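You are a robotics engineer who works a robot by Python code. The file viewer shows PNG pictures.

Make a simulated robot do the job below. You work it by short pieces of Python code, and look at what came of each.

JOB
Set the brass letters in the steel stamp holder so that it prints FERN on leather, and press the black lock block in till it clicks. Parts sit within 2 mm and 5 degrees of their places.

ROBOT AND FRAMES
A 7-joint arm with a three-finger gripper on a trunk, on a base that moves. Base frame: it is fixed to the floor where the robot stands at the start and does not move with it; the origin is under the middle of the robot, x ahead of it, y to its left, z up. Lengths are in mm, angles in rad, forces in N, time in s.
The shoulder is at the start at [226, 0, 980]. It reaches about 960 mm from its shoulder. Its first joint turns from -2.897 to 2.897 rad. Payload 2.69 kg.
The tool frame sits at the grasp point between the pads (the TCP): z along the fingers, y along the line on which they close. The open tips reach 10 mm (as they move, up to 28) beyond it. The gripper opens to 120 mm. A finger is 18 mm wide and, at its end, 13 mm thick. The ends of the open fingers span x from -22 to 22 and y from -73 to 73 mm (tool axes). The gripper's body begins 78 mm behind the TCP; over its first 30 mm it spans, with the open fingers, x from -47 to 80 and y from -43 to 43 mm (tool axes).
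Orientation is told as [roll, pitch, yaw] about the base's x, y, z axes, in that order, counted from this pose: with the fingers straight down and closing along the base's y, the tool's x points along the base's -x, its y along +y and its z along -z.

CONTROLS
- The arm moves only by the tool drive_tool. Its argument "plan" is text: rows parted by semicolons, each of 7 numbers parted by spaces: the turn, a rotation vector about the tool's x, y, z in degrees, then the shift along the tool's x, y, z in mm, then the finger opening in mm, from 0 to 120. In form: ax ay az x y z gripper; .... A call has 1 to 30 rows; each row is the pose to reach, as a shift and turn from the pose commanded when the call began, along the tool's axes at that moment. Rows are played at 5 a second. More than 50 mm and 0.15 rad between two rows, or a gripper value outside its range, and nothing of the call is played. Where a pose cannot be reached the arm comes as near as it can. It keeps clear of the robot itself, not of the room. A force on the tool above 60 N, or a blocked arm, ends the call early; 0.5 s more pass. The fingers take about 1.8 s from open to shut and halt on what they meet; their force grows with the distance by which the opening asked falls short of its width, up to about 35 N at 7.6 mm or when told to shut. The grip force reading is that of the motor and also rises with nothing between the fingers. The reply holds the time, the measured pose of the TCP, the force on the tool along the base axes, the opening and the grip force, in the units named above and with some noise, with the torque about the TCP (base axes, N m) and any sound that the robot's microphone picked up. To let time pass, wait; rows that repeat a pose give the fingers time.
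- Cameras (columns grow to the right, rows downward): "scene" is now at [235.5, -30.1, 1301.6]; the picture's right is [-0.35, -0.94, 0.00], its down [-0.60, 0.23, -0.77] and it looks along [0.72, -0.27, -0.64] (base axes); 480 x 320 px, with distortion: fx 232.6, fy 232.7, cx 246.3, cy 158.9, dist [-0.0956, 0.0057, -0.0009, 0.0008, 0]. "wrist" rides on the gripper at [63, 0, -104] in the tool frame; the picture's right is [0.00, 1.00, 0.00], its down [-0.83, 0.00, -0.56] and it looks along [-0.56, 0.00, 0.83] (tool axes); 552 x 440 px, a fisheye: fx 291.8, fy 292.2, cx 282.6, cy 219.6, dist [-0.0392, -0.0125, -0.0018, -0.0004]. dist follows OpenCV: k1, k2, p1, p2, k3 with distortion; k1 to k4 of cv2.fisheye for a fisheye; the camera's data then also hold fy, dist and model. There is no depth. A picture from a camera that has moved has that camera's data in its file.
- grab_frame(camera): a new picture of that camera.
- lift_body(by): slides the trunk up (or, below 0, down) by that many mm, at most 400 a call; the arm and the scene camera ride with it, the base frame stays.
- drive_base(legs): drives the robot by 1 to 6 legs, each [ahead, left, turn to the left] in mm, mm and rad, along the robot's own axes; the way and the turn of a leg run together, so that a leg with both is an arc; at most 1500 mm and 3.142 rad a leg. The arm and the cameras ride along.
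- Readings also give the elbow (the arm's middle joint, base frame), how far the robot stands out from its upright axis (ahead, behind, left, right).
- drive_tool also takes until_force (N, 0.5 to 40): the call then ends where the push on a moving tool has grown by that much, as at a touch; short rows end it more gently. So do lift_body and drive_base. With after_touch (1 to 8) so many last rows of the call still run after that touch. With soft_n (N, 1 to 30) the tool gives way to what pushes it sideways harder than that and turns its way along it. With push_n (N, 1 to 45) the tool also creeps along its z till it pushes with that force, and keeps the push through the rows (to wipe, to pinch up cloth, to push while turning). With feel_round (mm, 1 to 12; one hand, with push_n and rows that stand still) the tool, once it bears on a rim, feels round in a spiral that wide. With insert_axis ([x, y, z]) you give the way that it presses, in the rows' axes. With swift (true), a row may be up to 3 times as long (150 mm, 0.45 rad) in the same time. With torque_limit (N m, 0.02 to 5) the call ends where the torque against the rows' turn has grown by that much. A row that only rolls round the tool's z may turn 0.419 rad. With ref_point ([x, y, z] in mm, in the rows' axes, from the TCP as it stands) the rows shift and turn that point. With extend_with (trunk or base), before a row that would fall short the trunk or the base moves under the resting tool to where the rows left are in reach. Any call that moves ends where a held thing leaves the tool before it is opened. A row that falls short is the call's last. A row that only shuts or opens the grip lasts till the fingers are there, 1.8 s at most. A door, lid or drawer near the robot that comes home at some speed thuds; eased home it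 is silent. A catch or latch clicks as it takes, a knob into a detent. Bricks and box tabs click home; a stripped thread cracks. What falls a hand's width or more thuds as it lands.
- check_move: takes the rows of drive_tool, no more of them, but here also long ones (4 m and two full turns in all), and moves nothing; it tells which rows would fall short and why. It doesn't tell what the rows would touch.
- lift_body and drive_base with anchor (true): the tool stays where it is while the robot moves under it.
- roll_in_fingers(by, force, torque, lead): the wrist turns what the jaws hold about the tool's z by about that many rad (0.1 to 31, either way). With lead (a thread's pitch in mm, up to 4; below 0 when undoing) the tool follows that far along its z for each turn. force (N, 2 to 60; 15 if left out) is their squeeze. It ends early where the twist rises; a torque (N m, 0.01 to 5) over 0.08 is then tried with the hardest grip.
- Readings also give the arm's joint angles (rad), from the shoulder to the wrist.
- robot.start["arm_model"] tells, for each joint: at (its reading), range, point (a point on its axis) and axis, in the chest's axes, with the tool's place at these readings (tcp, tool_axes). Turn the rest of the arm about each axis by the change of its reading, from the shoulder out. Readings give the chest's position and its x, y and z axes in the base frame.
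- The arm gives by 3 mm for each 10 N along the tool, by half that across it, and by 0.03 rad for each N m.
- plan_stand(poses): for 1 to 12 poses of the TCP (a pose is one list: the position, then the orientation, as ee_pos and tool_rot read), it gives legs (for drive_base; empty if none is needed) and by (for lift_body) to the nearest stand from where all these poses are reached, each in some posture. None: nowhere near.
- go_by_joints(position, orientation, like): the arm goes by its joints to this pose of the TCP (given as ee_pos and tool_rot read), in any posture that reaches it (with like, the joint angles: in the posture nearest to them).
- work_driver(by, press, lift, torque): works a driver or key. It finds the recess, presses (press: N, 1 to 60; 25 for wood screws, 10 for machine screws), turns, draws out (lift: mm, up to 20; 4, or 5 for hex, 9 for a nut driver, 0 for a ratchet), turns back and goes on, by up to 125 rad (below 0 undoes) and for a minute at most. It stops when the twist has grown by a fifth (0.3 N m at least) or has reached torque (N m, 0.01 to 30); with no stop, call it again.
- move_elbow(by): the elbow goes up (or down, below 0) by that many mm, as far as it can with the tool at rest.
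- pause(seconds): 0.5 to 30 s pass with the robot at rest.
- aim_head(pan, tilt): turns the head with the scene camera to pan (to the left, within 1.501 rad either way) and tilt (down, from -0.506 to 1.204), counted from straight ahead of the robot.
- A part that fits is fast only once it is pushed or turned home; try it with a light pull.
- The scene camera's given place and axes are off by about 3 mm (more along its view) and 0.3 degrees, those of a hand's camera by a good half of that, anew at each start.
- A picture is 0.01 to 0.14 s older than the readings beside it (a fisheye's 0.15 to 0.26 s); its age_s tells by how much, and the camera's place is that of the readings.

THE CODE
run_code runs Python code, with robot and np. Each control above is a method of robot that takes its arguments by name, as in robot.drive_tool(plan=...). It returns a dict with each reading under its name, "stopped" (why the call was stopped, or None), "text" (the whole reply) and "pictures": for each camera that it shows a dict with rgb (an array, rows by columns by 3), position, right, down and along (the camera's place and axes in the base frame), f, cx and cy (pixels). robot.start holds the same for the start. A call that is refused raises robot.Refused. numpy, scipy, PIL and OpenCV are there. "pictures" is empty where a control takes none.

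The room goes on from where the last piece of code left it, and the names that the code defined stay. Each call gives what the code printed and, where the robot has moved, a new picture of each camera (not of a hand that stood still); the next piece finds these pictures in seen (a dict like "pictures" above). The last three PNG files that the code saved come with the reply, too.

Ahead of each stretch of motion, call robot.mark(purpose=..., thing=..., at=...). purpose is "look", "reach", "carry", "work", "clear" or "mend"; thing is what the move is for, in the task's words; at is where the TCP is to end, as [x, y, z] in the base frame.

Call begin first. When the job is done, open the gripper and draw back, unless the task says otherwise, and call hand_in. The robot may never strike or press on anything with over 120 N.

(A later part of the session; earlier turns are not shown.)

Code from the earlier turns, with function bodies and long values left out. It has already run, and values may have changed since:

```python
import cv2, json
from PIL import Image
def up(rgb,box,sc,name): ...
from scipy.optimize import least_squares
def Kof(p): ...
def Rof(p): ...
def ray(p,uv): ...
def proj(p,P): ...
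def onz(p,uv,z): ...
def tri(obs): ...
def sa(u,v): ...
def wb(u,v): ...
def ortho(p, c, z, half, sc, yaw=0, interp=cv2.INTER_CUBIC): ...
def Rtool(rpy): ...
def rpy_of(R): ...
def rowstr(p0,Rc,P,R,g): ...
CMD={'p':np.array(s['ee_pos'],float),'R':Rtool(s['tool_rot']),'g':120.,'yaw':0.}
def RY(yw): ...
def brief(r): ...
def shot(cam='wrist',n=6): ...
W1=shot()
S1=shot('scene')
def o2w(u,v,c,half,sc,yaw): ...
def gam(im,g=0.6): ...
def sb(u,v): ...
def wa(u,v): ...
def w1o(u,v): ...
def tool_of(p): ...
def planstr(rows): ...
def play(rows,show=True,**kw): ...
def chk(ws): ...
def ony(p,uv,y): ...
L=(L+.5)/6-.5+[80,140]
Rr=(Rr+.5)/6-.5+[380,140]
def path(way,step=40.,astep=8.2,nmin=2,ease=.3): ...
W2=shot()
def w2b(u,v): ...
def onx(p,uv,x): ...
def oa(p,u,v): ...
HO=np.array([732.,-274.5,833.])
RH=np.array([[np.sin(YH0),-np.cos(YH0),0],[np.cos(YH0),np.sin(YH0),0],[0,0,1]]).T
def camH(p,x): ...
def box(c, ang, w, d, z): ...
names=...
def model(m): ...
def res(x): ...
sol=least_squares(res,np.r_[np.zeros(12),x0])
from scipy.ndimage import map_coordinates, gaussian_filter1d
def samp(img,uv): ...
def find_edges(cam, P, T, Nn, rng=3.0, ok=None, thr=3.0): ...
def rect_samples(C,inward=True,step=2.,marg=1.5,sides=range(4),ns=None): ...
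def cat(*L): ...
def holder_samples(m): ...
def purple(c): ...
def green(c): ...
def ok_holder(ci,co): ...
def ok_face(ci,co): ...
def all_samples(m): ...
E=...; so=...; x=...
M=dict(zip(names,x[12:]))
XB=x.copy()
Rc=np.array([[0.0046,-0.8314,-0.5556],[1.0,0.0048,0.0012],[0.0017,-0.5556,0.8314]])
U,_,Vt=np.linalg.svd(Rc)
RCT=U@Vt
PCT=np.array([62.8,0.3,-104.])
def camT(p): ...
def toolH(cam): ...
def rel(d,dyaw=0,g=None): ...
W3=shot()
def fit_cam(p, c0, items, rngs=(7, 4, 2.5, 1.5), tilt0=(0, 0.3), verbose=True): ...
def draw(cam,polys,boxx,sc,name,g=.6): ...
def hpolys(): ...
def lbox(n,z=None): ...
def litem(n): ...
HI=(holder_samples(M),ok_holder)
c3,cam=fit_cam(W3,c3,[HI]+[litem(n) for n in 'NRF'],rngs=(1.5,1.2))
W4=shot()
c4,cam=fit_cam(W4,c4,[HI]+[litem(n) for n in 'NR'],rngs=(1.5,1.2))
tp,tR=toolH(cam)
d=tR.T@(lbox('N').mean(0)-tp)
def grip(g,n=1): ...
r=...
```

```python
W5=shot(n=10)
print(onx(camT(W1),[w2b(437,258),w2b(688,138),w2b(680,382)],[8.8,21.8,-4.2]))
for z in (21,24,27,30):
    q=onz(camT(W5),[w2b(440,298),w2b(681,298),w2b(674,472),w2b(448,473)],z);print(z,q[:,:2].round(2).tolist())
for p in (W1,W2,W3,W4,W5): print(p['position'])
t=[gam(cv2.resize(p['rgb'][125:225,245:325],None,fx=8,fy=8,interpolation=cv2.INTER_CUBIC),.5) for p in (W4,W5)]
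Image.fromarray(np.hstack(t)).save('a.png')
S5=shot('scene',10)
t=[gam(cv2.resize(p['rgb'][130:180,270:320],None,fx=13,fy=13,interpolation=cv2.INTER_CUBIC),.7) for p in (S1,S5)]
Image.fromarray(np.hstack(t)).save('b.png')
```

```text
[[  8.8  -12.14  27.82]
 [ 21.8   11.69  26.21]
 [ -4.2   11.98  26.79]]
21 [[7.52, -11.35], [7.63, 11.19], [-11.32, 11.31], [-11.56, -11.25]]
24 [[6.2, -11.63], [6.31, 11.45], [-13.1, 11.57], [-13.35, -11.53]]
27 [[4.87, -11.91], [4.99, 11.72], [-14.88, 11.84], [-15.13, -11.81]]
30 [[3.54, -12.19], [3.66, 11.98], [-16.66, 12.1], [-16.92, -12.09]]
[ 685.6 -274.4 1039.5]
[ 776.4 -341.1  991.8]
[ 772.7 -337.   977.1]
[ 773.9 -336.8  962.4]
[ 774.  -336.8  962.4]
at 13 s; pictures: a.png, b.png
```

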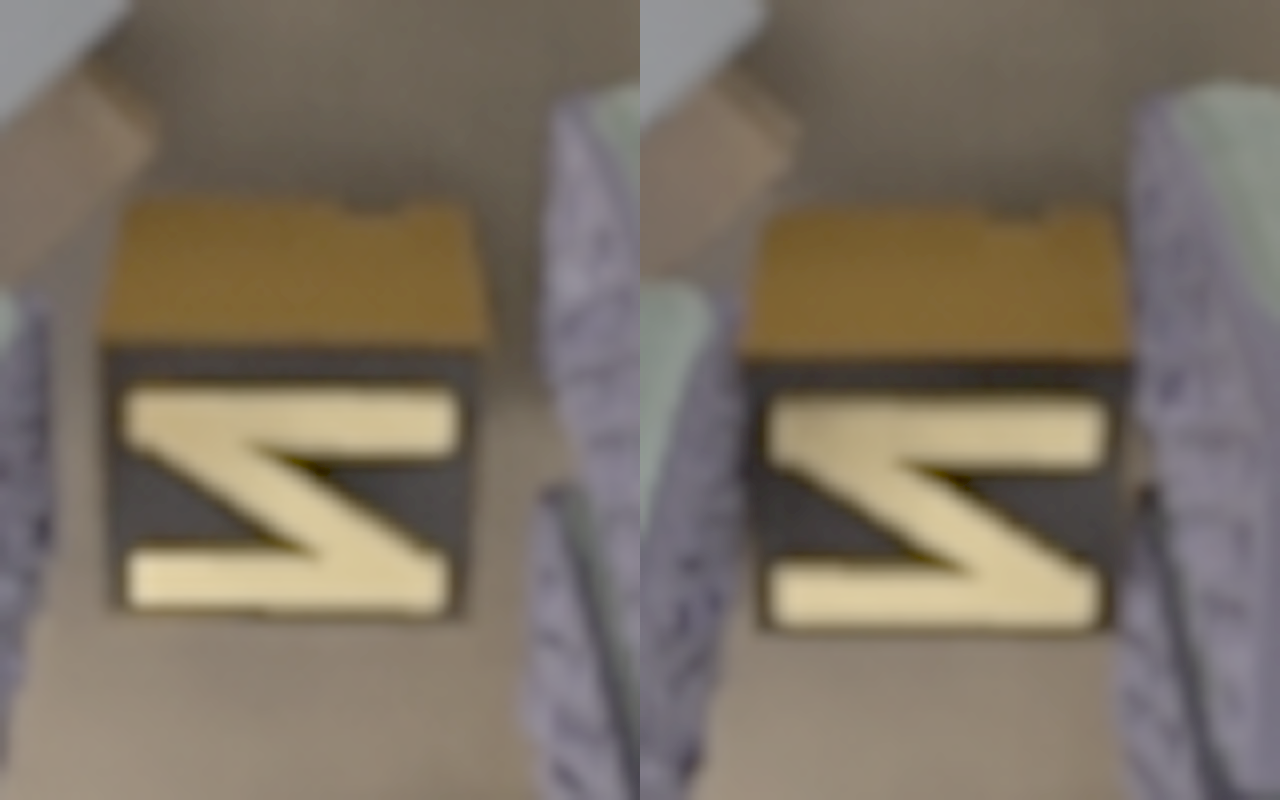

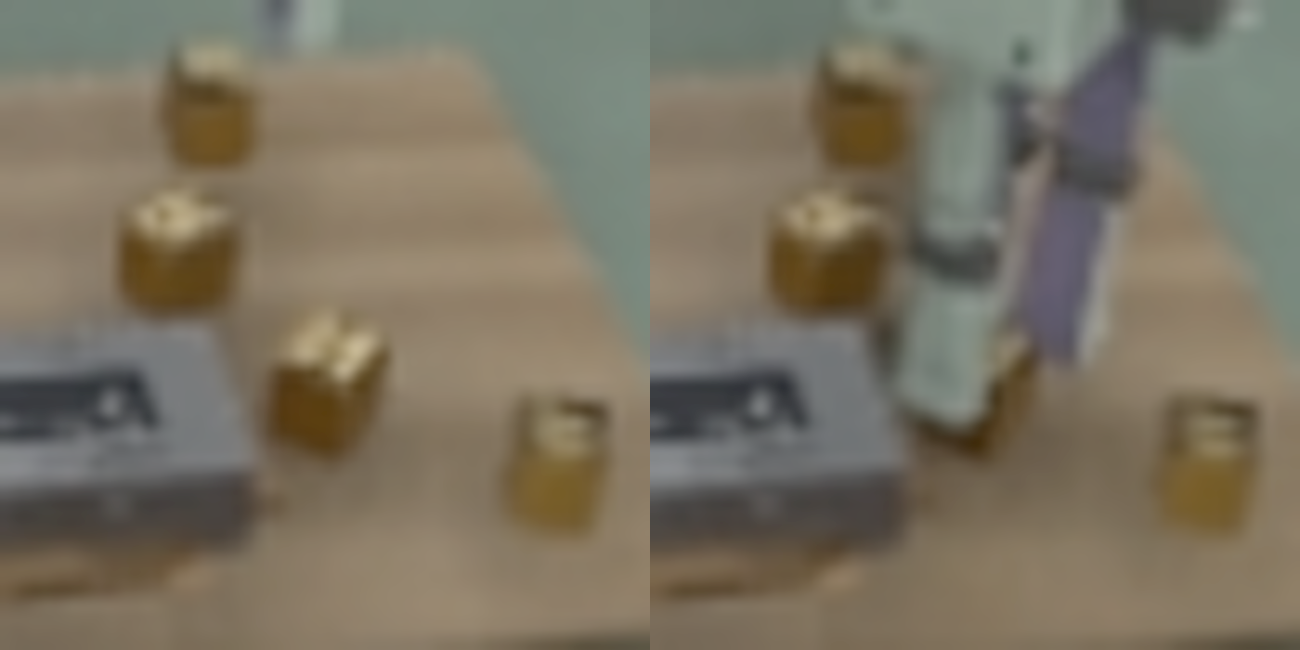

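```python
tg=rel((-4.6,0,7.8),0,31)
robot.mark(purpose='mend',thing='brass letter N',at=[float(v) for v in tg[:3]])
r=play([(CMD['p'],CMD['R'],31)],show=False)
r=play(path([tg],step=5),until_force=6)
W6=shot()
c6,cam=fit_cam(W6,c4,[HI]);c6,cam=fit_cam(W6,c6,[HI]+[litem(n) for n in 'R'],rngs=(1.5,1.2))
print(W6['position'])
up(gam(W6['rgb']),(170,110,400,300),5,'b.png')
```

```text
time_s: 14.1
ee_pos: [716.9, -372.1, 849.6]
tool_rot: [-0.004, -0.001, -2.566]
contact_force: [0.1, 0.6, 0.1]
moment: [-0.01, 0.0, -0.03]
opening: 30.6
gripper_force: 0.1
joint angles: [0.03, 1.909, 1.758, 1.241, 1.185, 1.515, -1.803]
elbow: [566.4, -48.8, 1092.6]
joints allow a turn about the tool's z of: [4.712, -1.222]
robot x, y, heading: [-1.2, 1.7, -0.001]
chest position: [124.9, 1.4, 979.6]
cam fit [-2.29  2.6  -6.46  0.19  0.07  1.11] [218] med res px 0.11
cam fit [-2.05  2.69 -6.68  0.06  0.23  1.04] [216, 39] med res px 0.08
[ 770.2 -338.2  955.2]
at 14 s; pictures: scene, wrist, b.png
```

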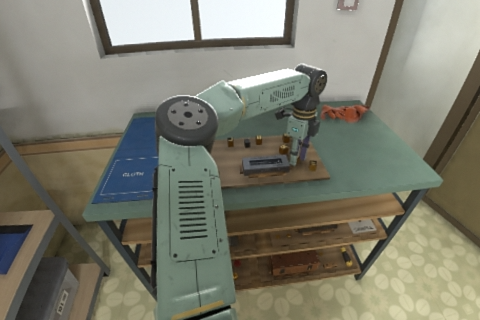

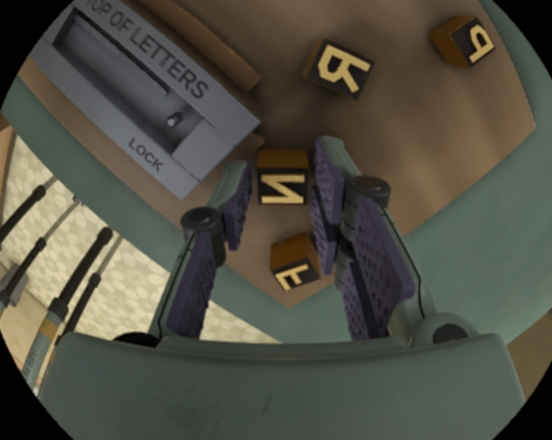

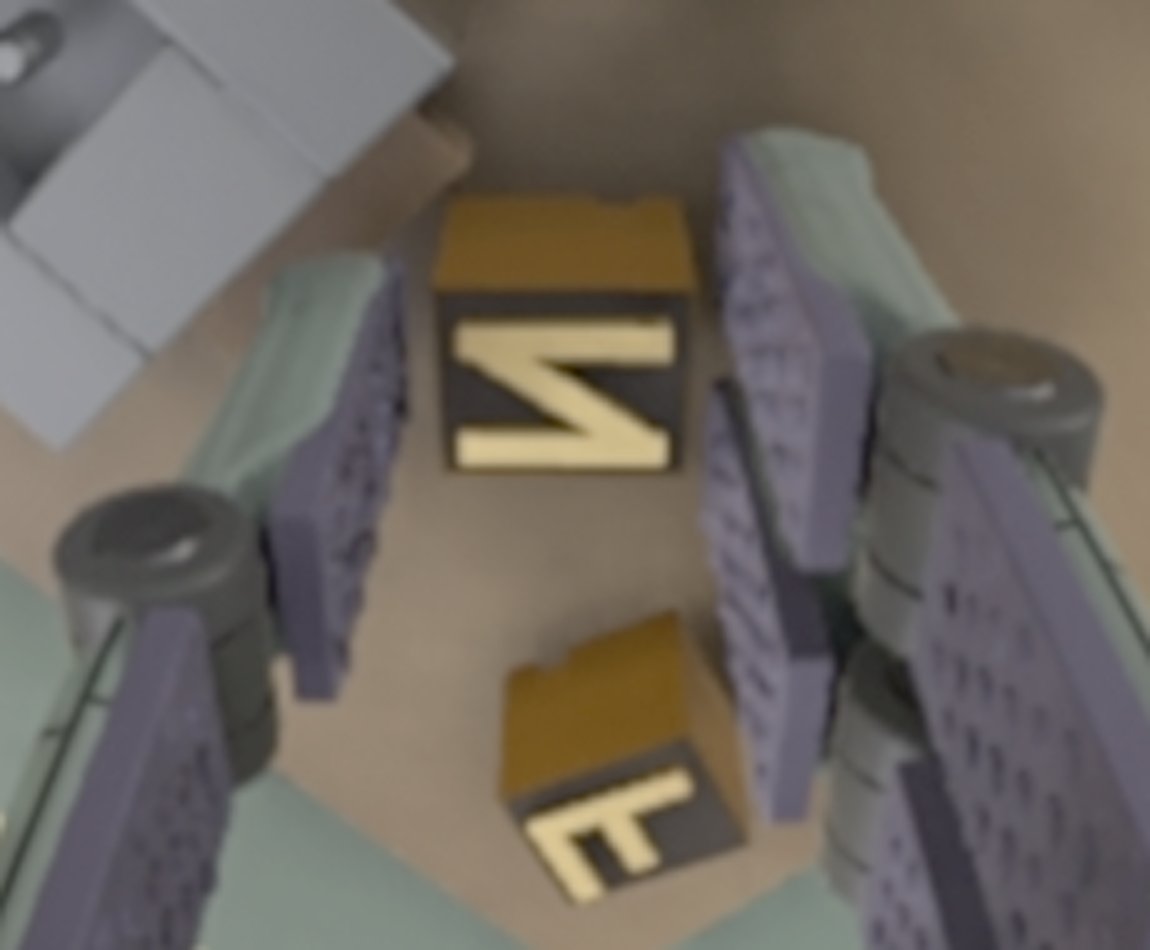

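```python
r=grip(18.,2)
W7=shot(n=8)
t=[gam(cv2.resize(p['rgb'][125:225,245:325],None,fx=8,fy=8,interpolation=cv2.INTER_CUBIC),.5) for p in (W5,W7)]
Image.fromarray(np.hstack(t)).save('a.png')
S7=shot('scene',10)
t=[gam(cv2.resize(p['rgb'][130:180,270:320],None,fx=13,fy=13,interpolation=cv2.INTER_CUBIC),.7) for p in (S5,S7)]
Image.fromarray(np.hstack(t)).save('b.png')
```

```text
time_s: 15.3
ee_pos: [716.9, -372.2, 849.6]
tool_rot: [-0.004, -0.001, -2.566]
contact_force: [0.0, 0.5, -0.8]
mean force: [0.24, -0.34, 0.26]
moment: [-0.03, -0.02, -0.01]
opening: 24.0
gripper_force: 20.8
joint angles: [0.03, 1.909, 1.758, 1.241, 1.187, 1.515, -1.803]
elbow: [566.4, -48.8, 1092.6]
joints allow a turn about the tool's z of: [4.712, -1.222]
robot x, y, heading: [-1.2, 1.7, -0.001]
chest position: [124.9, 1.4, 979.6]
at 15 s; pictures: scene, wrist, a.png, b.png
```

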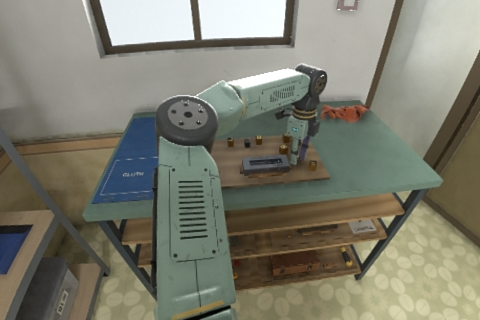

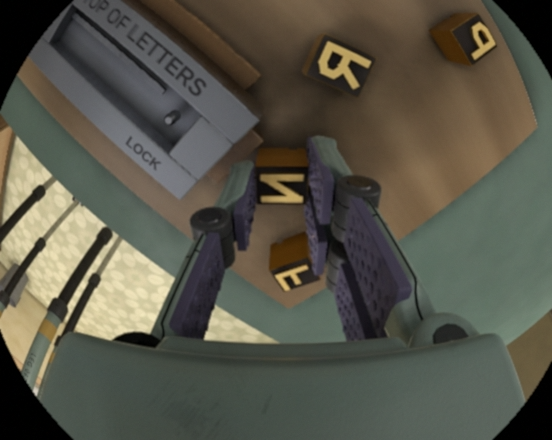

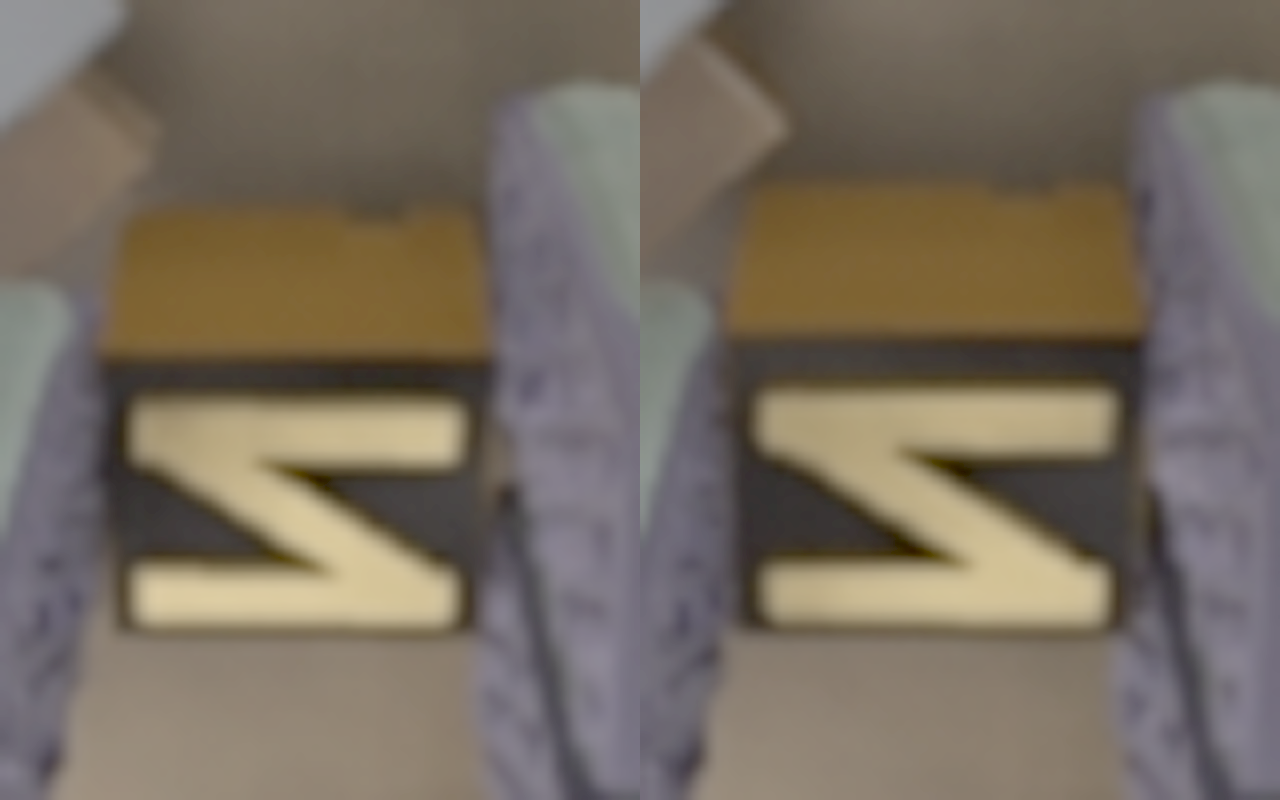

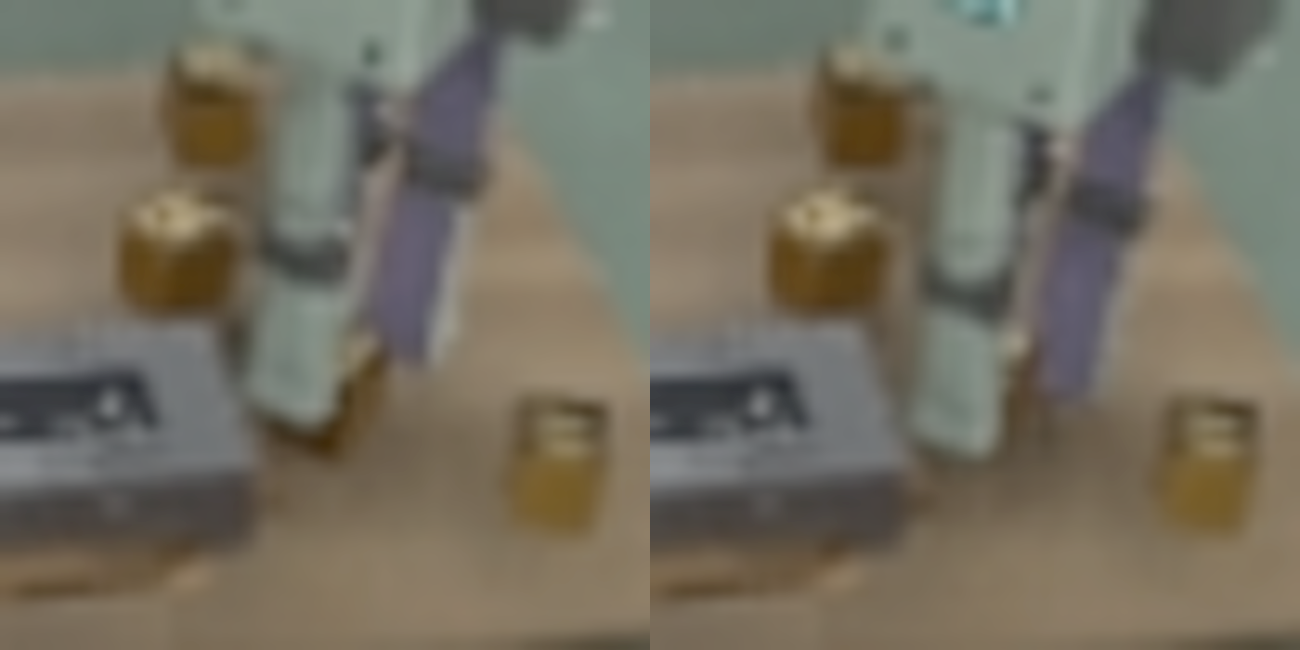

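```python
views=[W1,W2,W3,W4,W6];cs=[XB[:6],XB[6:12],c3,c4,c6]
k=23.9/22.42
M2={n:(v if n in('Na','Ra','Fa') else v*k) for n,v in M.items()}
cs2=[]
for p,c in zip(views,cs):
    pos=camH(p,c)['position'];c=np.array(c);c[:3]+=pos*(k-1);cs2.append(c)
def side_samples(m,n,campos):
    # bottom edges of the side faces that look at the camera
    C=box((m[n+'u'],m[n+'v']),m[n+'a'],m['lw'],m['ld'],m['zb']);return rect_samples(C,True,ns=(8,10))
def vis_sides(m,n,campos):
    P,T,Nn,I=side_samples(m,n,campos);d=campos-P;d/=np.linalg.norm(d,axis=1)[:,None];return (-(Nn*d).sum(1))>.2
def ok_brass(ci,co): return (ci[:,0]>ci[:,2]*2.5)&(co[:,0]<co[:,2]*2.5)&~purple(co)&~green(co)
nm=['SL','SW','HL','HW','lw','zt','zb','Nu','Nv','Na','Ru','Rv','Ra','Fu','Fv','Fa']
x=np.r_[np.concatenate(cs2),[M2[n] for n in nm]]
def getm(x): m=dict(M2);m.update(zip(nm,x[30:]));return m
def smp(m,i):
    ls='NRF' if i<4 else 'RF'
    return [(holder_samples(m),ok_holder,1.5)]+[(rect_samples(box((m[n+'u'],m[n+'v']),m[n+'a'],m['lw'],m['ld'],m['zt']),True,ns=(8,10)),ok_face,1.2) for n in ls]+[(side_samples(m,n,None),ok_brass,1.5) for n in ls]
for it in range(2):
    m=getm(x);E=[[find_edges(camH(p,x[6*i:6*i+6]),*S[:3],rng=rg,ok=ok) for S,ok,rg in smp(m,i)] for i,p in enumerate(views)]
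    def f(x):
        m=getm(x);out=[];A=[smp(m,0),smp(m,4)]
        for i,p in enumerate(views):
            cam=camH(p,x[6*i:6*i+6])
            for (S,_,_),(e,n,g,_,_) in zip(A[i//4],E[i]): out.append(((proj(cam,S[0])-e)*n).sum(1)[g]/.25)
        return np.concatenate(out)
    so=least_squares(f,x,loss='cauchy');x=so.x
print(x[:30].reshape(5,6));M=getm(x);print({k:float(round(v,2)) for k,v in M.items()})
CS=x[:30].reshape(5,6)
HI=(holder_samples(M),ok_holder)
def w7(u,v): return np.array([245+(u-640+.5)/8-.5,125+(v+.5)/8-.5])
for z in (18,19,20,21): print(z,onz(camT(W7),[w7(727,338),w7(1146,338),w7(1132,631),w7(742,632)],z)[:,:2].round(2).tolist(),onz(camT(W7),[w7(752,181),w7(1122,181)],z+M['zt']-M['zb'])[:,:2].round(2).tolist())
```

```text
[[ 2.38 -1.77  2.79 -0.32 -0.1   1.28]
 [ 0.86  6.21  0.25 -0.17 -0.06 -1.06]
 [ 0.56  4.58  0.17  0.17 -0.    1.08]
 [ 0.52  5.68  1.31 -0.19  0.1   1.21]
 [ 0.63  6.02  0.37  0.04  0.02  1.12]]
{'SL': 102.44, 'SW': 25.35, 'HL': 141.32, 'HW': 56.95, 'lw': 19.93, 'ld': 23.9, 'zt': -1.5, 'zb': -26.21, 'Nu': 100.43, 'Nv': 12.96, 'Na': -43.91, 'Ru': 76.09, 'Rv': 69.88, 'Ra': 115.66, 'Fu': 148.58, 'Fv': -20.96, 'Fa': 163.14, 'bu': 192.23, 'bv': -65.35, 'ru': 29.85, 'rv': 6.12, 'rz': -7.65, 'pu': 41.39, 'pv': 0.09, 'pz': -0.41}
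18 [[10.05, -12.02], [10.17, 11.8], [-9.22, 11.84], [-9.42, -11.89]] [[10.83, -12.46], [10.94, 12.07]]
19 [[9.62, -12.12], [9.74, 11.9], [-9.81, 11.94], [-10.01, -11.99]] [[10.47, -12.55], [10.59, 12.15]]
20 [[9.19, -12.22], [9.3, 11.99], [-10.4, 12.03], [-10.6, -12.09]] [[10.12, -12.63], [10.23, 12.23]]
21 [[8.75, -12.32], [8.87, 12.09], [-10.99, 12.13], [-11.19, -12.19]] [[9.77, -12.72], [9.88, 12.31]]
at 15 s; pictures: none, as the robot has not moved
```

```python
def ydir(tR): return np.degrees(np.arctan2(-tR[0,1],tR[1,1]))
def locate(p,c0,extra=()):
    c,cam=fit_cam(p,c0,[HI],tilt0=(0,0),verbose=False);c,cam=fit_cam(p,c,[HI]+[litem(n) for n in extra],rngs=(1.5,1.2),tilt0=(0,0))
    tp,tR=toolH(cam);print('tool in holder',tp,'ydir %.2f'%ydir(tR),'z axis',np.round(tR[:,2],4).tolist(),'| cmd in holder',RH.T@(CMD['p']-HO),round(CMD['yaw'],2))
    return c,cam,tp,tR
c7,cam,tp,tR=locate(W7,CS[4],'R')
def toW(h,tp): return CMD['p']+RH@(np.array(h,float)-tp)
T=toW((-39.5,0,44+9),tp)
robot.mark(purpose='carry',thing='brass letter N',at=[float(v) for v in toW((-40.7,0,33),tp)])
p=CMD['p']
rows=path([(p[0],p[1],p[2]+30,213,18),(*(p[:2]*.75+T[:2]*.25),T[2]+12,224,18),(*(p[:2]*.1+T[:2]*.9),T[2]+8,252,18),(*T,256.4,18)],step=22)
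r=play(rows+rows[-1:])
W8=shot()
c8,cam,tp,tR=locate(W8,c7)
HB=dict(c=(-.1,-.1),z=19,h=24.7,w=19.8,a=0)
def heldbox(tp,tR,z): return tp+box(HB['c'],HB['a'],HB['w'],M['ld'],z)@tR.T
print('bottom',heldbox(tp,tR,HB['z']+HB['h']).mean(0))
draw(cam,hpolys()+[(heldbox(tp,tR,HB['z']),(255,0,0)),(heldbox(tp,tR,HB['z']+HB['h']),(255,255,0))],(190,70,380,310),4,'a.png')
```

```text
cam fit [ 1.97  5.06 -1.71  0.03 -0.    1.1 ] [215, 40] med res px 0.08
tool in holder [101.01  13.14  16.65] ydir -43.33 z axis [0.0011, -0.0025, -1.0] | cmd in holder [98.59  7.41 17.7 ] 213.0
time_s: 18.0
ee_pos: [736.3, -232.7, 887.3]
tool_rot: [0.001, 0.001, -1.808]
contact_force: [0.2, 1.4, -0.8]
moment: [0.01, 0.02, -0.02]
opening: 24.0
gripper_force: 21.0
joint angles: [-0.344, 1.948, 1.609, 1.484, 1.192, 1.569, -2.466]
elbow: [552.2, 79.6, 1110.4]
joints allow a turn about the tool's z of: [5.411, -0.524]
robot x, y, heading: [-1.2, 1.7, -0.001]
chest position: [125.0, 1.4, 979.4]
cam fit [-0.48  4.51 -0.85  0.09 -0.25  1.98] [66] med res px 0.08
tool in holder [-41.69   1.08  54.12] ydir 0.49 z axis [0.0026, 0.0028, -1.0] | cmd in holder [-41.93  -5.72  54.05] 256.4
bottom [-41.47   1.1   10.42]
at 18 s; pictures: scene, wrist, a.png
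```

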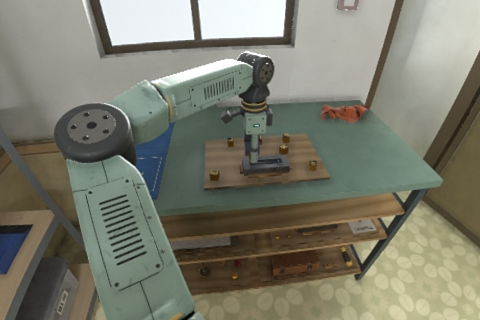

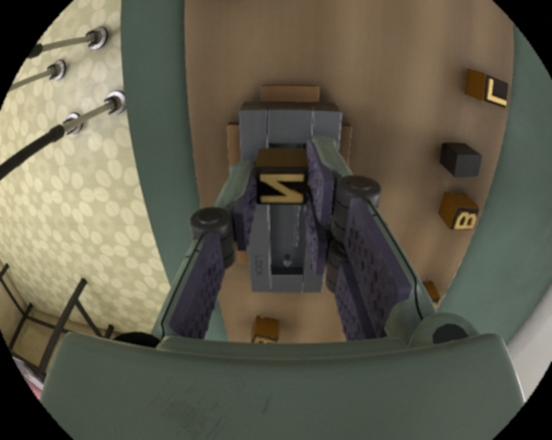

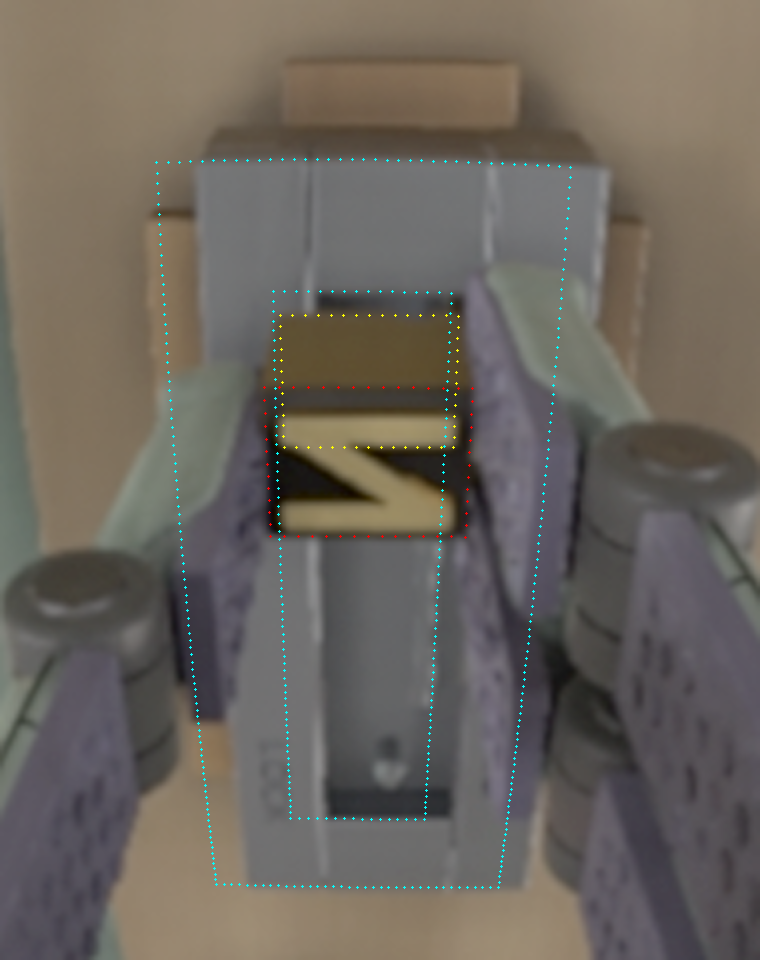

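```python
def mkmask(g=24,held=True):
    m=np.zeros((440,552),np.uint8);e=(g-24)*1.15
    Lp=[(257,159),(238,158),(227,164),(226,175),(211,205),(192,210),(186,222),(189,243),(150,335),(208,340),(229,268),(239,255),(251,252),(258,205)]
    Rp=[(304,136),(318,133),(334,136),(340,142),(342,153),(355,173),(378,179),(384,190),(384,212),(422,280),(432,340),(340,340),(324,280),(310,277),(302,205)]
    cv2.fillPoly(m,[np.array([(u-e*(1+(v>200)*.6)*(u<240 and v<336),v) for u,v in Lp]).round().astype(np.int32)],1)
    cv2.fillPoly(m,[np.array([(u+e*(1+(v>170)*.6)*(u>325 and v<336),v) for u,v in Rp]).round().astype(np.int32)],1)
    if held: m[145:208,250:312]=1
    m[330:]=1
    return m>0
MASK=mkmask()
_fe=find_edges
def find_edges(cam,P,T,Nn,rng=3.,ok=None,thr=2.5):
    e,n,g,ci,co=_fe(cam,P,T,Nn,rng,ok,thr)
    if MASK is not None:
        i=np.clip(np.round(e).astype(int),0,[551,439]);g&=~MASK[i[:,1],i[:,0]]
    return e,n,g,ci,co
def coarse(p,c0,S=None,R=10):
    S=HI[0] if S is None else S
    im=cv2.GaussianBlur(p['rgb'].astype(np.float32),(0,0),1.0);gx=cv2.Sobel(im,cv2.CV_32F,1,0)/8;gy=cv2.Sobel(im,cv2.CV_32F,0,1)/8
    best=(-1,None)
    for a in (-1.2,0,1.2):
      for du in np.arange(-R,R+.1,.75):
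        for dv in np.arange(-R,R+.1,.75):
            c=np.array([du,dv+1,c0[2],0,0,a]);cam=camH(p,c);uv=proj(cam,S[0]);t=proj(cam,S[0]+S[1]*.1)-uv;t/=np.linalg.norm(t,axis=1)[:,None]
            i=np.clip(np.round(uv).astype(int),0,[551,439]);ok=(i[:,1]>0)&(i[:,0]>0)&(i[:,0]<551)&~MASK[i[:,1],i[:,0]]
            g=np.linalg.norm(-gx[i[:,1],i[:,0]]*t[:,1:]+gy[i[:,1],i[:,0]]*t[:,:1],axis=1)
            sc=np.minimum(g,8)[ok].mean()
            if sc>best[0]: best=(sc,c)
    return best[1]
def locate(p,extra=(),c0=None):
    c0=coarse(p,np.zeros(6)+[0,0,.5,0,0,0]) if c0 is None else c0
    c,cam=fit_cam(p,c0,[HI],rngs=(3,2),tilt0=(0,0),verbose=False);c,cam=fit_cam(p,c,[HI]+[litem(n) for n in extra],rngs=(1.5,1.2),tilt0=(0,0))
    tp,tR=toolH(cam);print('tool in holder',tp,'ydir %.2f'%ydir(tR),'z axis',np.round(tR[:,2],4).tolist(),'| cmd in holder',RH.T@(CMD['p']-HO),round(CMD['yaw'],2))
    return c,cam,tp,tR
c8,cam,tp,tR=locate(W8)
print('bottom',heldbox(tp,tR,HB['z']+HB['h']).mean(0))
draw(cam,hpolys()+[(heldbox(tp,tR,HB['z']),(255,0,0)),(heldbox(tp,tR,HB['z']+HB['h']),(255,255,0))],(210,80,370,300),5,'a.png')
```

```text
cam fit [-0.76 -0.88 -1.4   0.06 -0.49  1.9 ] [65] med res px 0.15
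tool in holder [-41.72  -4.4   53.72] ydir 0.44 z axis [0.0051, 0.0025, -1.0] | cmd in holder [-41.93  -5.72  54.05] 256.4
bottom [-41.4   -4.38  10.02]
at 18 s; pictures: a.png
```

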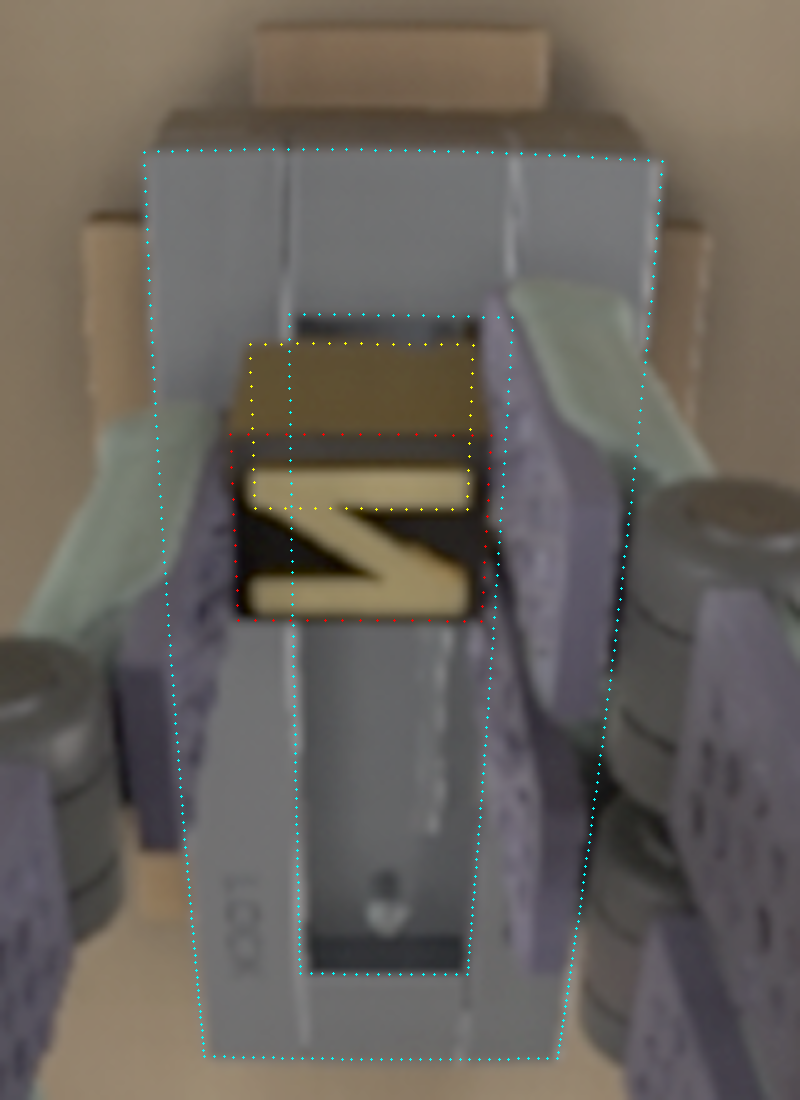

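```python
def ok_holder(ci,co):
    g=(ci[:,2]>ci[:,0]*.93)&(ci[:,2]<ci[:,0]*1.3)&(np.abs(ci[:,1]/ci[:,0]-1.03)<.07)
    med=np.median(ci[g].mean(1)) if g.any() else 1
    return g&(np.abs(ci.mean(1)/med-1)<.4)&~purple(co)&(co.mean(1)>8)
HI=(holder_samples(M),ok_holder)
c8,cam,tp,tR=locate(W8,c0=c8)
def foot(): return heldbox(tp,tR,HB['z']+HB['h']).mean(0)
print(foot())
def goto_foot(h,dyaw=0,step=5,**kw):
    T=CMD['p']+RH@(np.array(h,float)-foot())
    rows=path([(*T,CMD['yaw']+dyaw,CMD['g'])],step=step)
    return play(rows+rows[-1:],**kw)
def look_held(name='a.png',boxx=(210,70,370,300)):
    global cam,tp,tR,cc,WW
    WW=shot();cc,cam,tp,tR=locate(WW);print('foot',foot(),'angle %.2f'%(ydir(tR)-HB['a']))
    draw(cam,hpolys()+[(heldbox(tp,tR,HB['z']),(255,0,0)),(heldbox(tp,tR,HB['z']+HB['h']),(255,255,0))],boxx,5,name)
r=goto_foot((-39.7,0,2.5),-0.2,until_force=4)
look_held()
```

```text
cam fit [-0.37 -0.5  -1.3   0.05 -0.26  1.06] [130] med res px 0.18
tool in holder [-41.56  -4.56  53.67] ydir -0.04 z axis [0.0028, 0.0023, -1.0] | cmd in holder [-41.93  -5.72  54.05] 256.4
[-41.34  -4.55   9.97]
time_s: 19.0
ee_pos: [740.3, -236.1, 878.9]
tool_rot: [-0.001, 0.003, -1.808]
contact_force: [0.2, -0.2, -0.7]
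moment: [0.01, -0.01, 0.0]
opening: 24.0
gripper_force: 21.1
joint angles: [-0.328, 1.936, 1.623, 1.468, 1.203, 1.56, -2.461]
elbow: [556.2, 73.7, 1106.3]
joints allow a turn about the tool's z of: [5.411, -0.524]
robot x, y, heading: [-1.2, 1.7, -0.001]
chest position: [124.9, 1.4, 979.4]
cam fit [ 0.76  1.62  3.5  -0.17  1.53  0.64] [144] med res px 0.22
tool in holder [-40.37   1.31  48.71] ydir -0.19 z axis [-0.0176, -0.0014, -0.9998] | cmd in holder [-40.28  -1.17  46.58] 256.2
foot [-41.04   1.15   5.01] angle -0.19
at 19 s; pictures: scene, wrist, a.png
```

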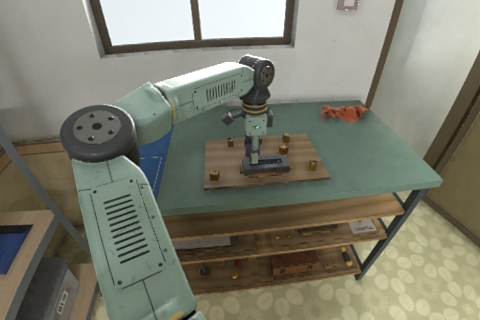

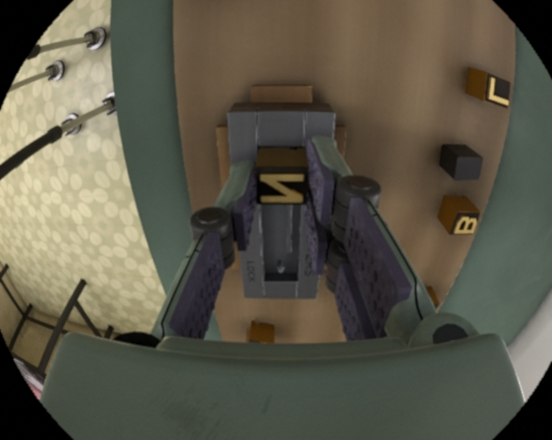

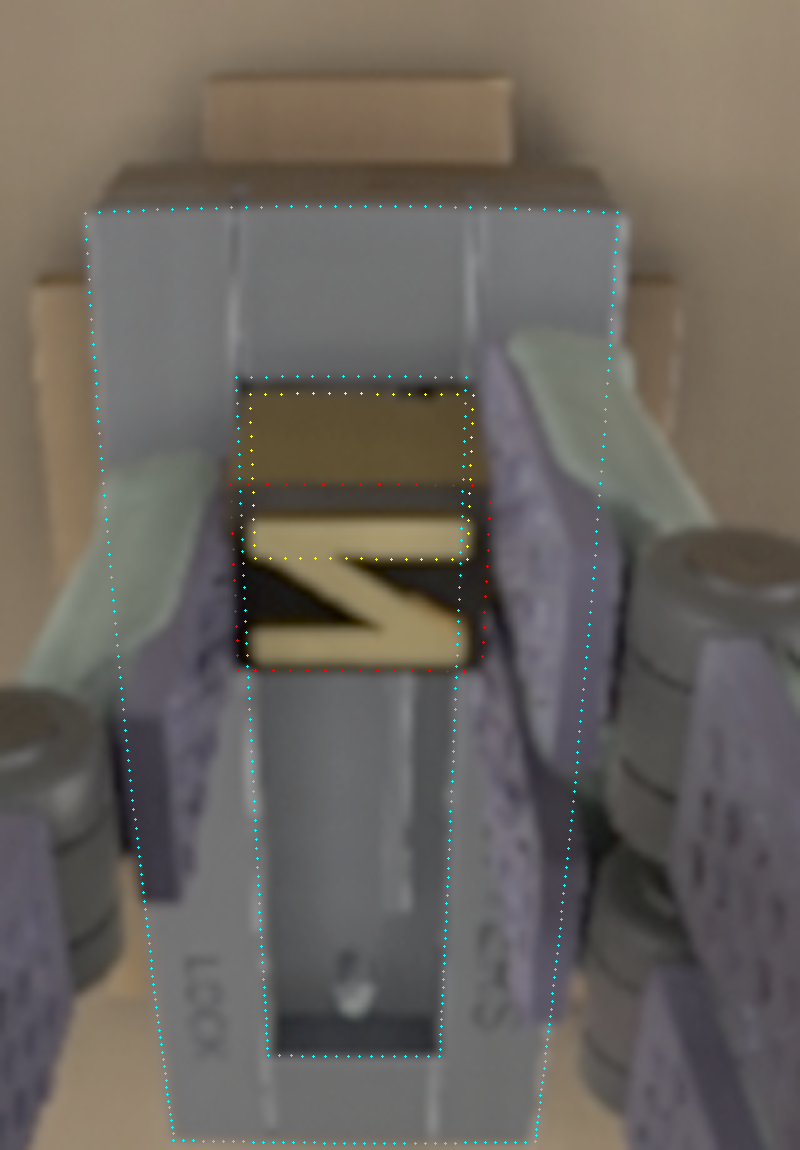

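```python
def fit_cam(p,c0,items,rngs=(7,4,2.5,1.5),tilt0=(0,0),verbose=True):
    c=np.array(c0,float)
    for rg in rngs:
        cam=camH(p,c);E=[find_edges(cam,*S[:3],rng=rg,ok=ok) for S,ok in items]
        def f(c):
            cam=camH(p,c)
            return np.concatenate([((proj(cam,S[0])-e)*n).sum(1)[g]/max(.5,rg*.25) for (S,_),(e,n,g,_,_) in zip(items,E)]+[np.repeat((c[3:5]-tilt0)/2.,400),(c[:3]-c0[:3])/5,[(c[5]-c0[5])/2]])
        so=least_squares(f,c,loss='soft_l1');c=so.x
    if verbose: print('cam fit',c,[int(e[2].sum()) for e in E],'med res px %.2f'%(np.median(np.abs(so.fun[:-804]))*.5))
    return c,camH(p,c)
W9=WW
for p in (W8,W9):
    cc,cam,tp,tR=locate(p);print(foot())
def prof(p,rows,c0,c1,name):
    im=np.full((len(rows)*220,(c1-c0)*9,3),255,np.uint8)
    for j,(a,b) in enumerate(rows):
        pr=p['rgb'][a:b,c0:c1].astype(float).mean(0);mx=pr.max()*1.05
        for c in range(c0,c1):
            if c%5==0:
                cv2.line(im,((c-c0)*9+4,j*220),((c-c0)*9+4,j*220+219),(220,220,220))
                if c%10==0: cv2.putText(im,str(c),((c-c0)*9-10,j*220+215),0,.4,(0,0,0))
        for ch,col in enumerate([(255,0,0),(0,160,0),(0,0,255)]):
            cv2.polylines(im,[np.c_[np.arange(c1-c0)*9+4,j*220+200-pr[:,ch]/mx*195].astype(np.int32)],False,col,1,cv2.LINE_AA)
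    Image.fromarray(im).save(name)
prof(W9,[(89,100),(113,122),(126,134),(149,152),(274,280)],210,355,'b.png')
up(gam(W9['rgb'],.5),(240,125,325,215),12,'a.png')
```

```text
cam fit [-0.13 -0.49 -0.83 -0.   -0.03  1.22] [133] med res px 0.33
tool in holder [-41.57  -4.5   54.  ] ydir 0.05 z axis [0.0004, 0.0018, -1.0] | cmd in holder [-40.28  -1.17  46.58] 256.2
[-41.45  -4.52  10.3 ]
cam fit [-1.03  0.73  0.63 -0.01  0.04  0.93] [141] med res px 0.45
tool in holder [-40.6    0.78  46.76] ydir -0.02 z axis [-0.0027, 0.0003, -1.0] | cmd in holder [-40.28  -1.17  46.58] 256.2
[-40.62   0.69   3.06]
at 19 s; pictures: b.png, a.png
```

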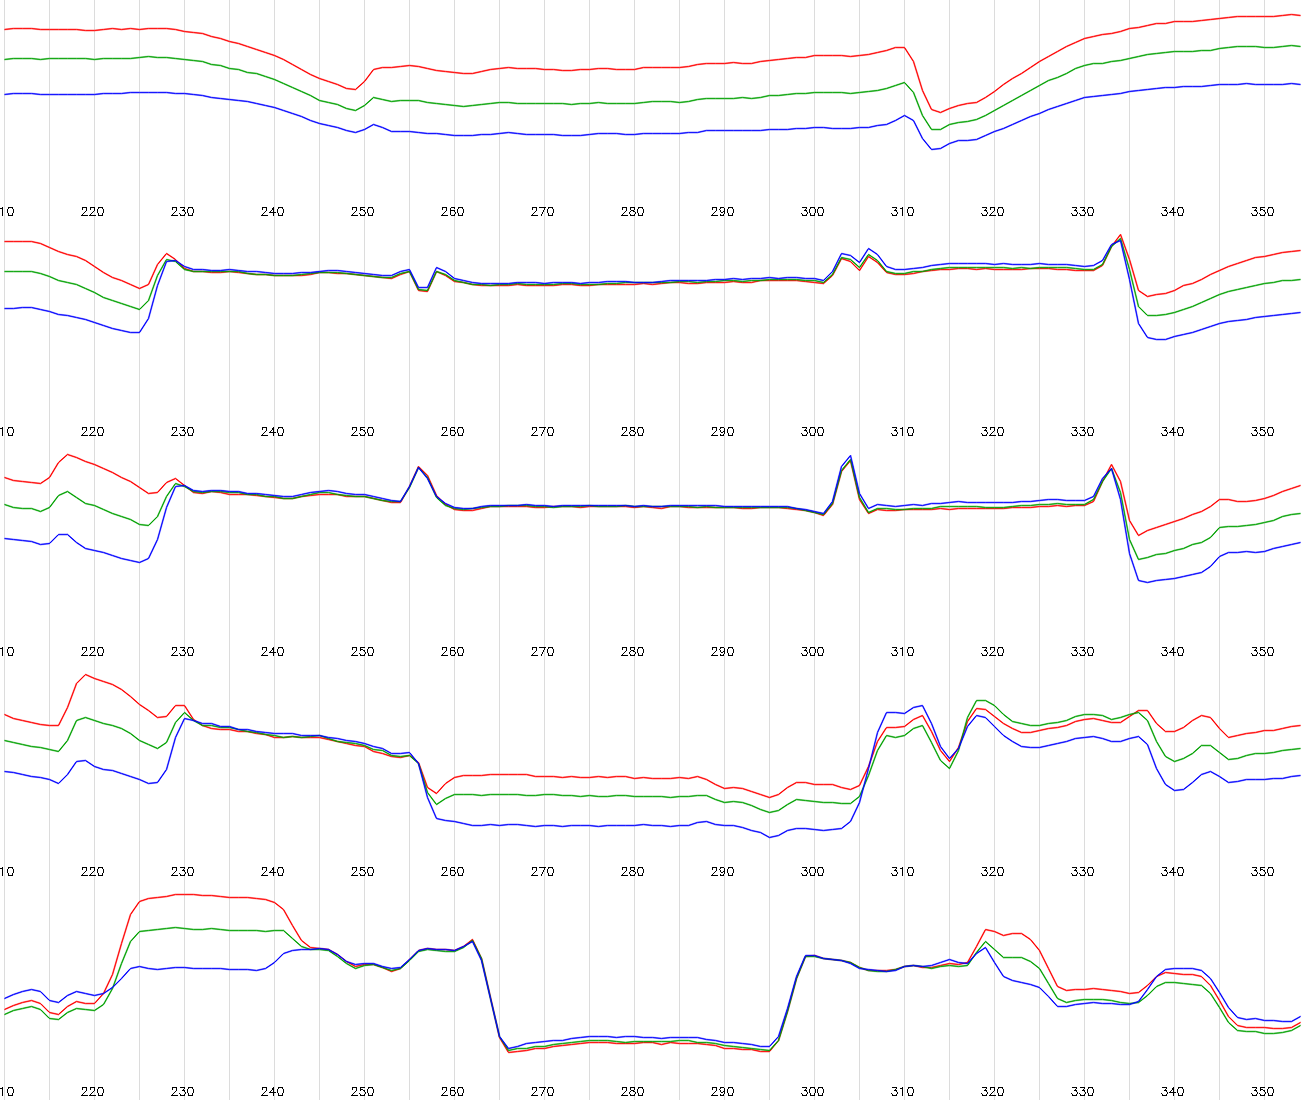

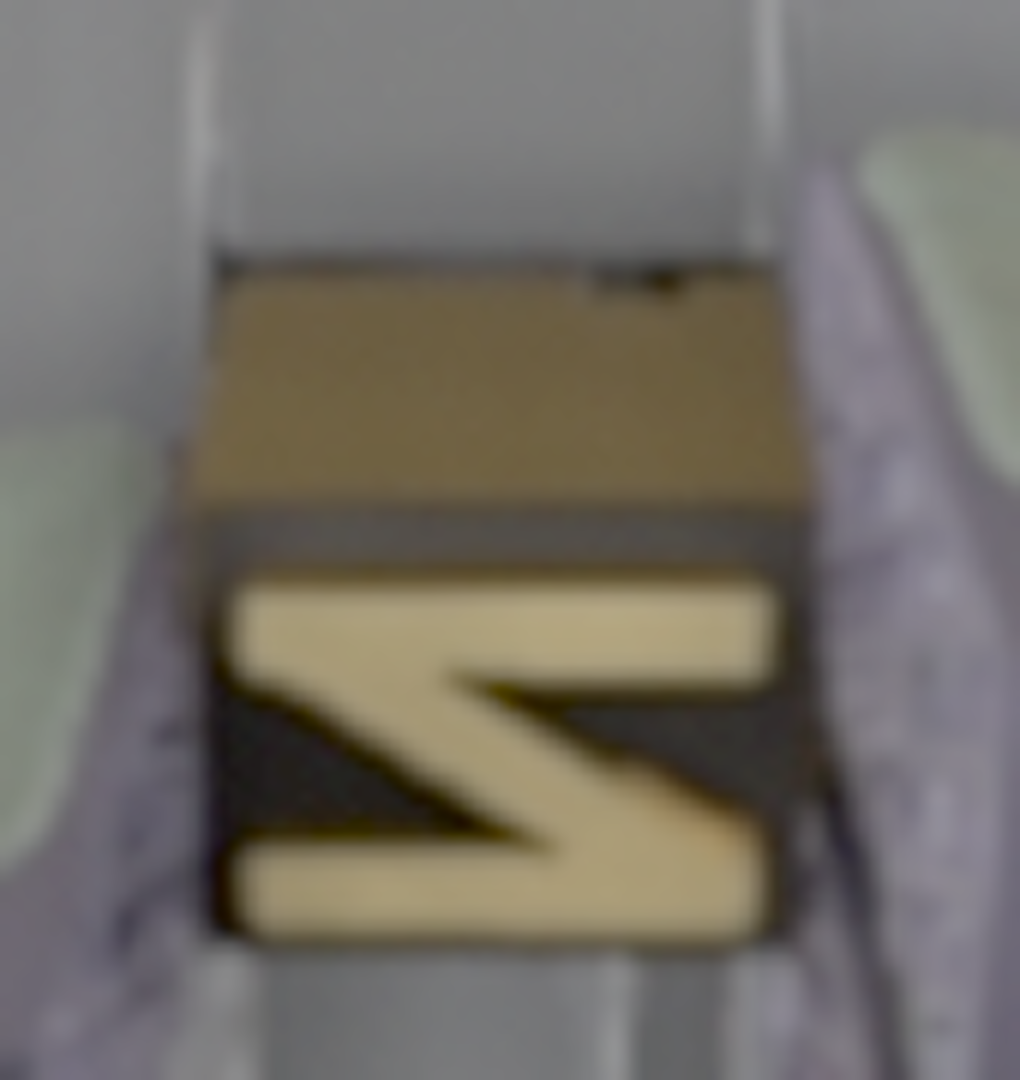

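```python
def hmove(steps,g=None,dyaw=0,**kw):
    # steps: shifts in holder axes from the commanded pose
    return play([(CMD['p']+RH@np.array(d,float),RY(CMD['yaw']+dyaw),CMD['g'] if g is None else g) for d in steps],**kw)
r=hmove([(1,-.55,-.7),(1,-.55,-2),(1,-.55,-3.5),(1,-.55,-5),(.9,-.55,-7.5),(.6,-.55,-10),(.4,-.55,-12),(.4,-.55,-13.5),(.4,-.55,-15),(.4,-.55,-16.5)],until_force=4)
look_held()
```

```text
time_s: 21.7
ee_pos: [740.0, -236.4, 865.7]
tool_rot: [0.001, 0.001, -1.808]
contact_force: [-1.4, -0.1, -0.5]
moment: [0.0, -0.02, -0.01]
opening: 24.0
gripper_force: 20.6
joint angles: [-0.332, 1.922, 1.637, 1.485, 1.216, 1.539, -2.47]
elbow: [559.4, 78.5, 1100.8]
joints allow a turn about the tool's z of: [5.411, -0.524]
robot x, y, heading: [-1.2, 1.7, -0.001]
chest position: [124.9, 1.4, 979.4]
stopped in row 10: the force on the tool changed by as much as was asked; the commanded pose now lies on the row's line, as far along as the tool got
cam fit [-1.12  0.29 -1.2   0.    0.05  1.13] [141] med res px 0.39
tool in holder [-39.63   0.54  33.18] ydir 0.01 z axis [-0.002, 0.0006, -1.0] | cmd in holder [-38.92  -0.78  32.7 ] 256.41
foot [-39.62   0.46 -10.52] angle 0.01
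at 22 s; pictures: scene, wrist, a.png
```

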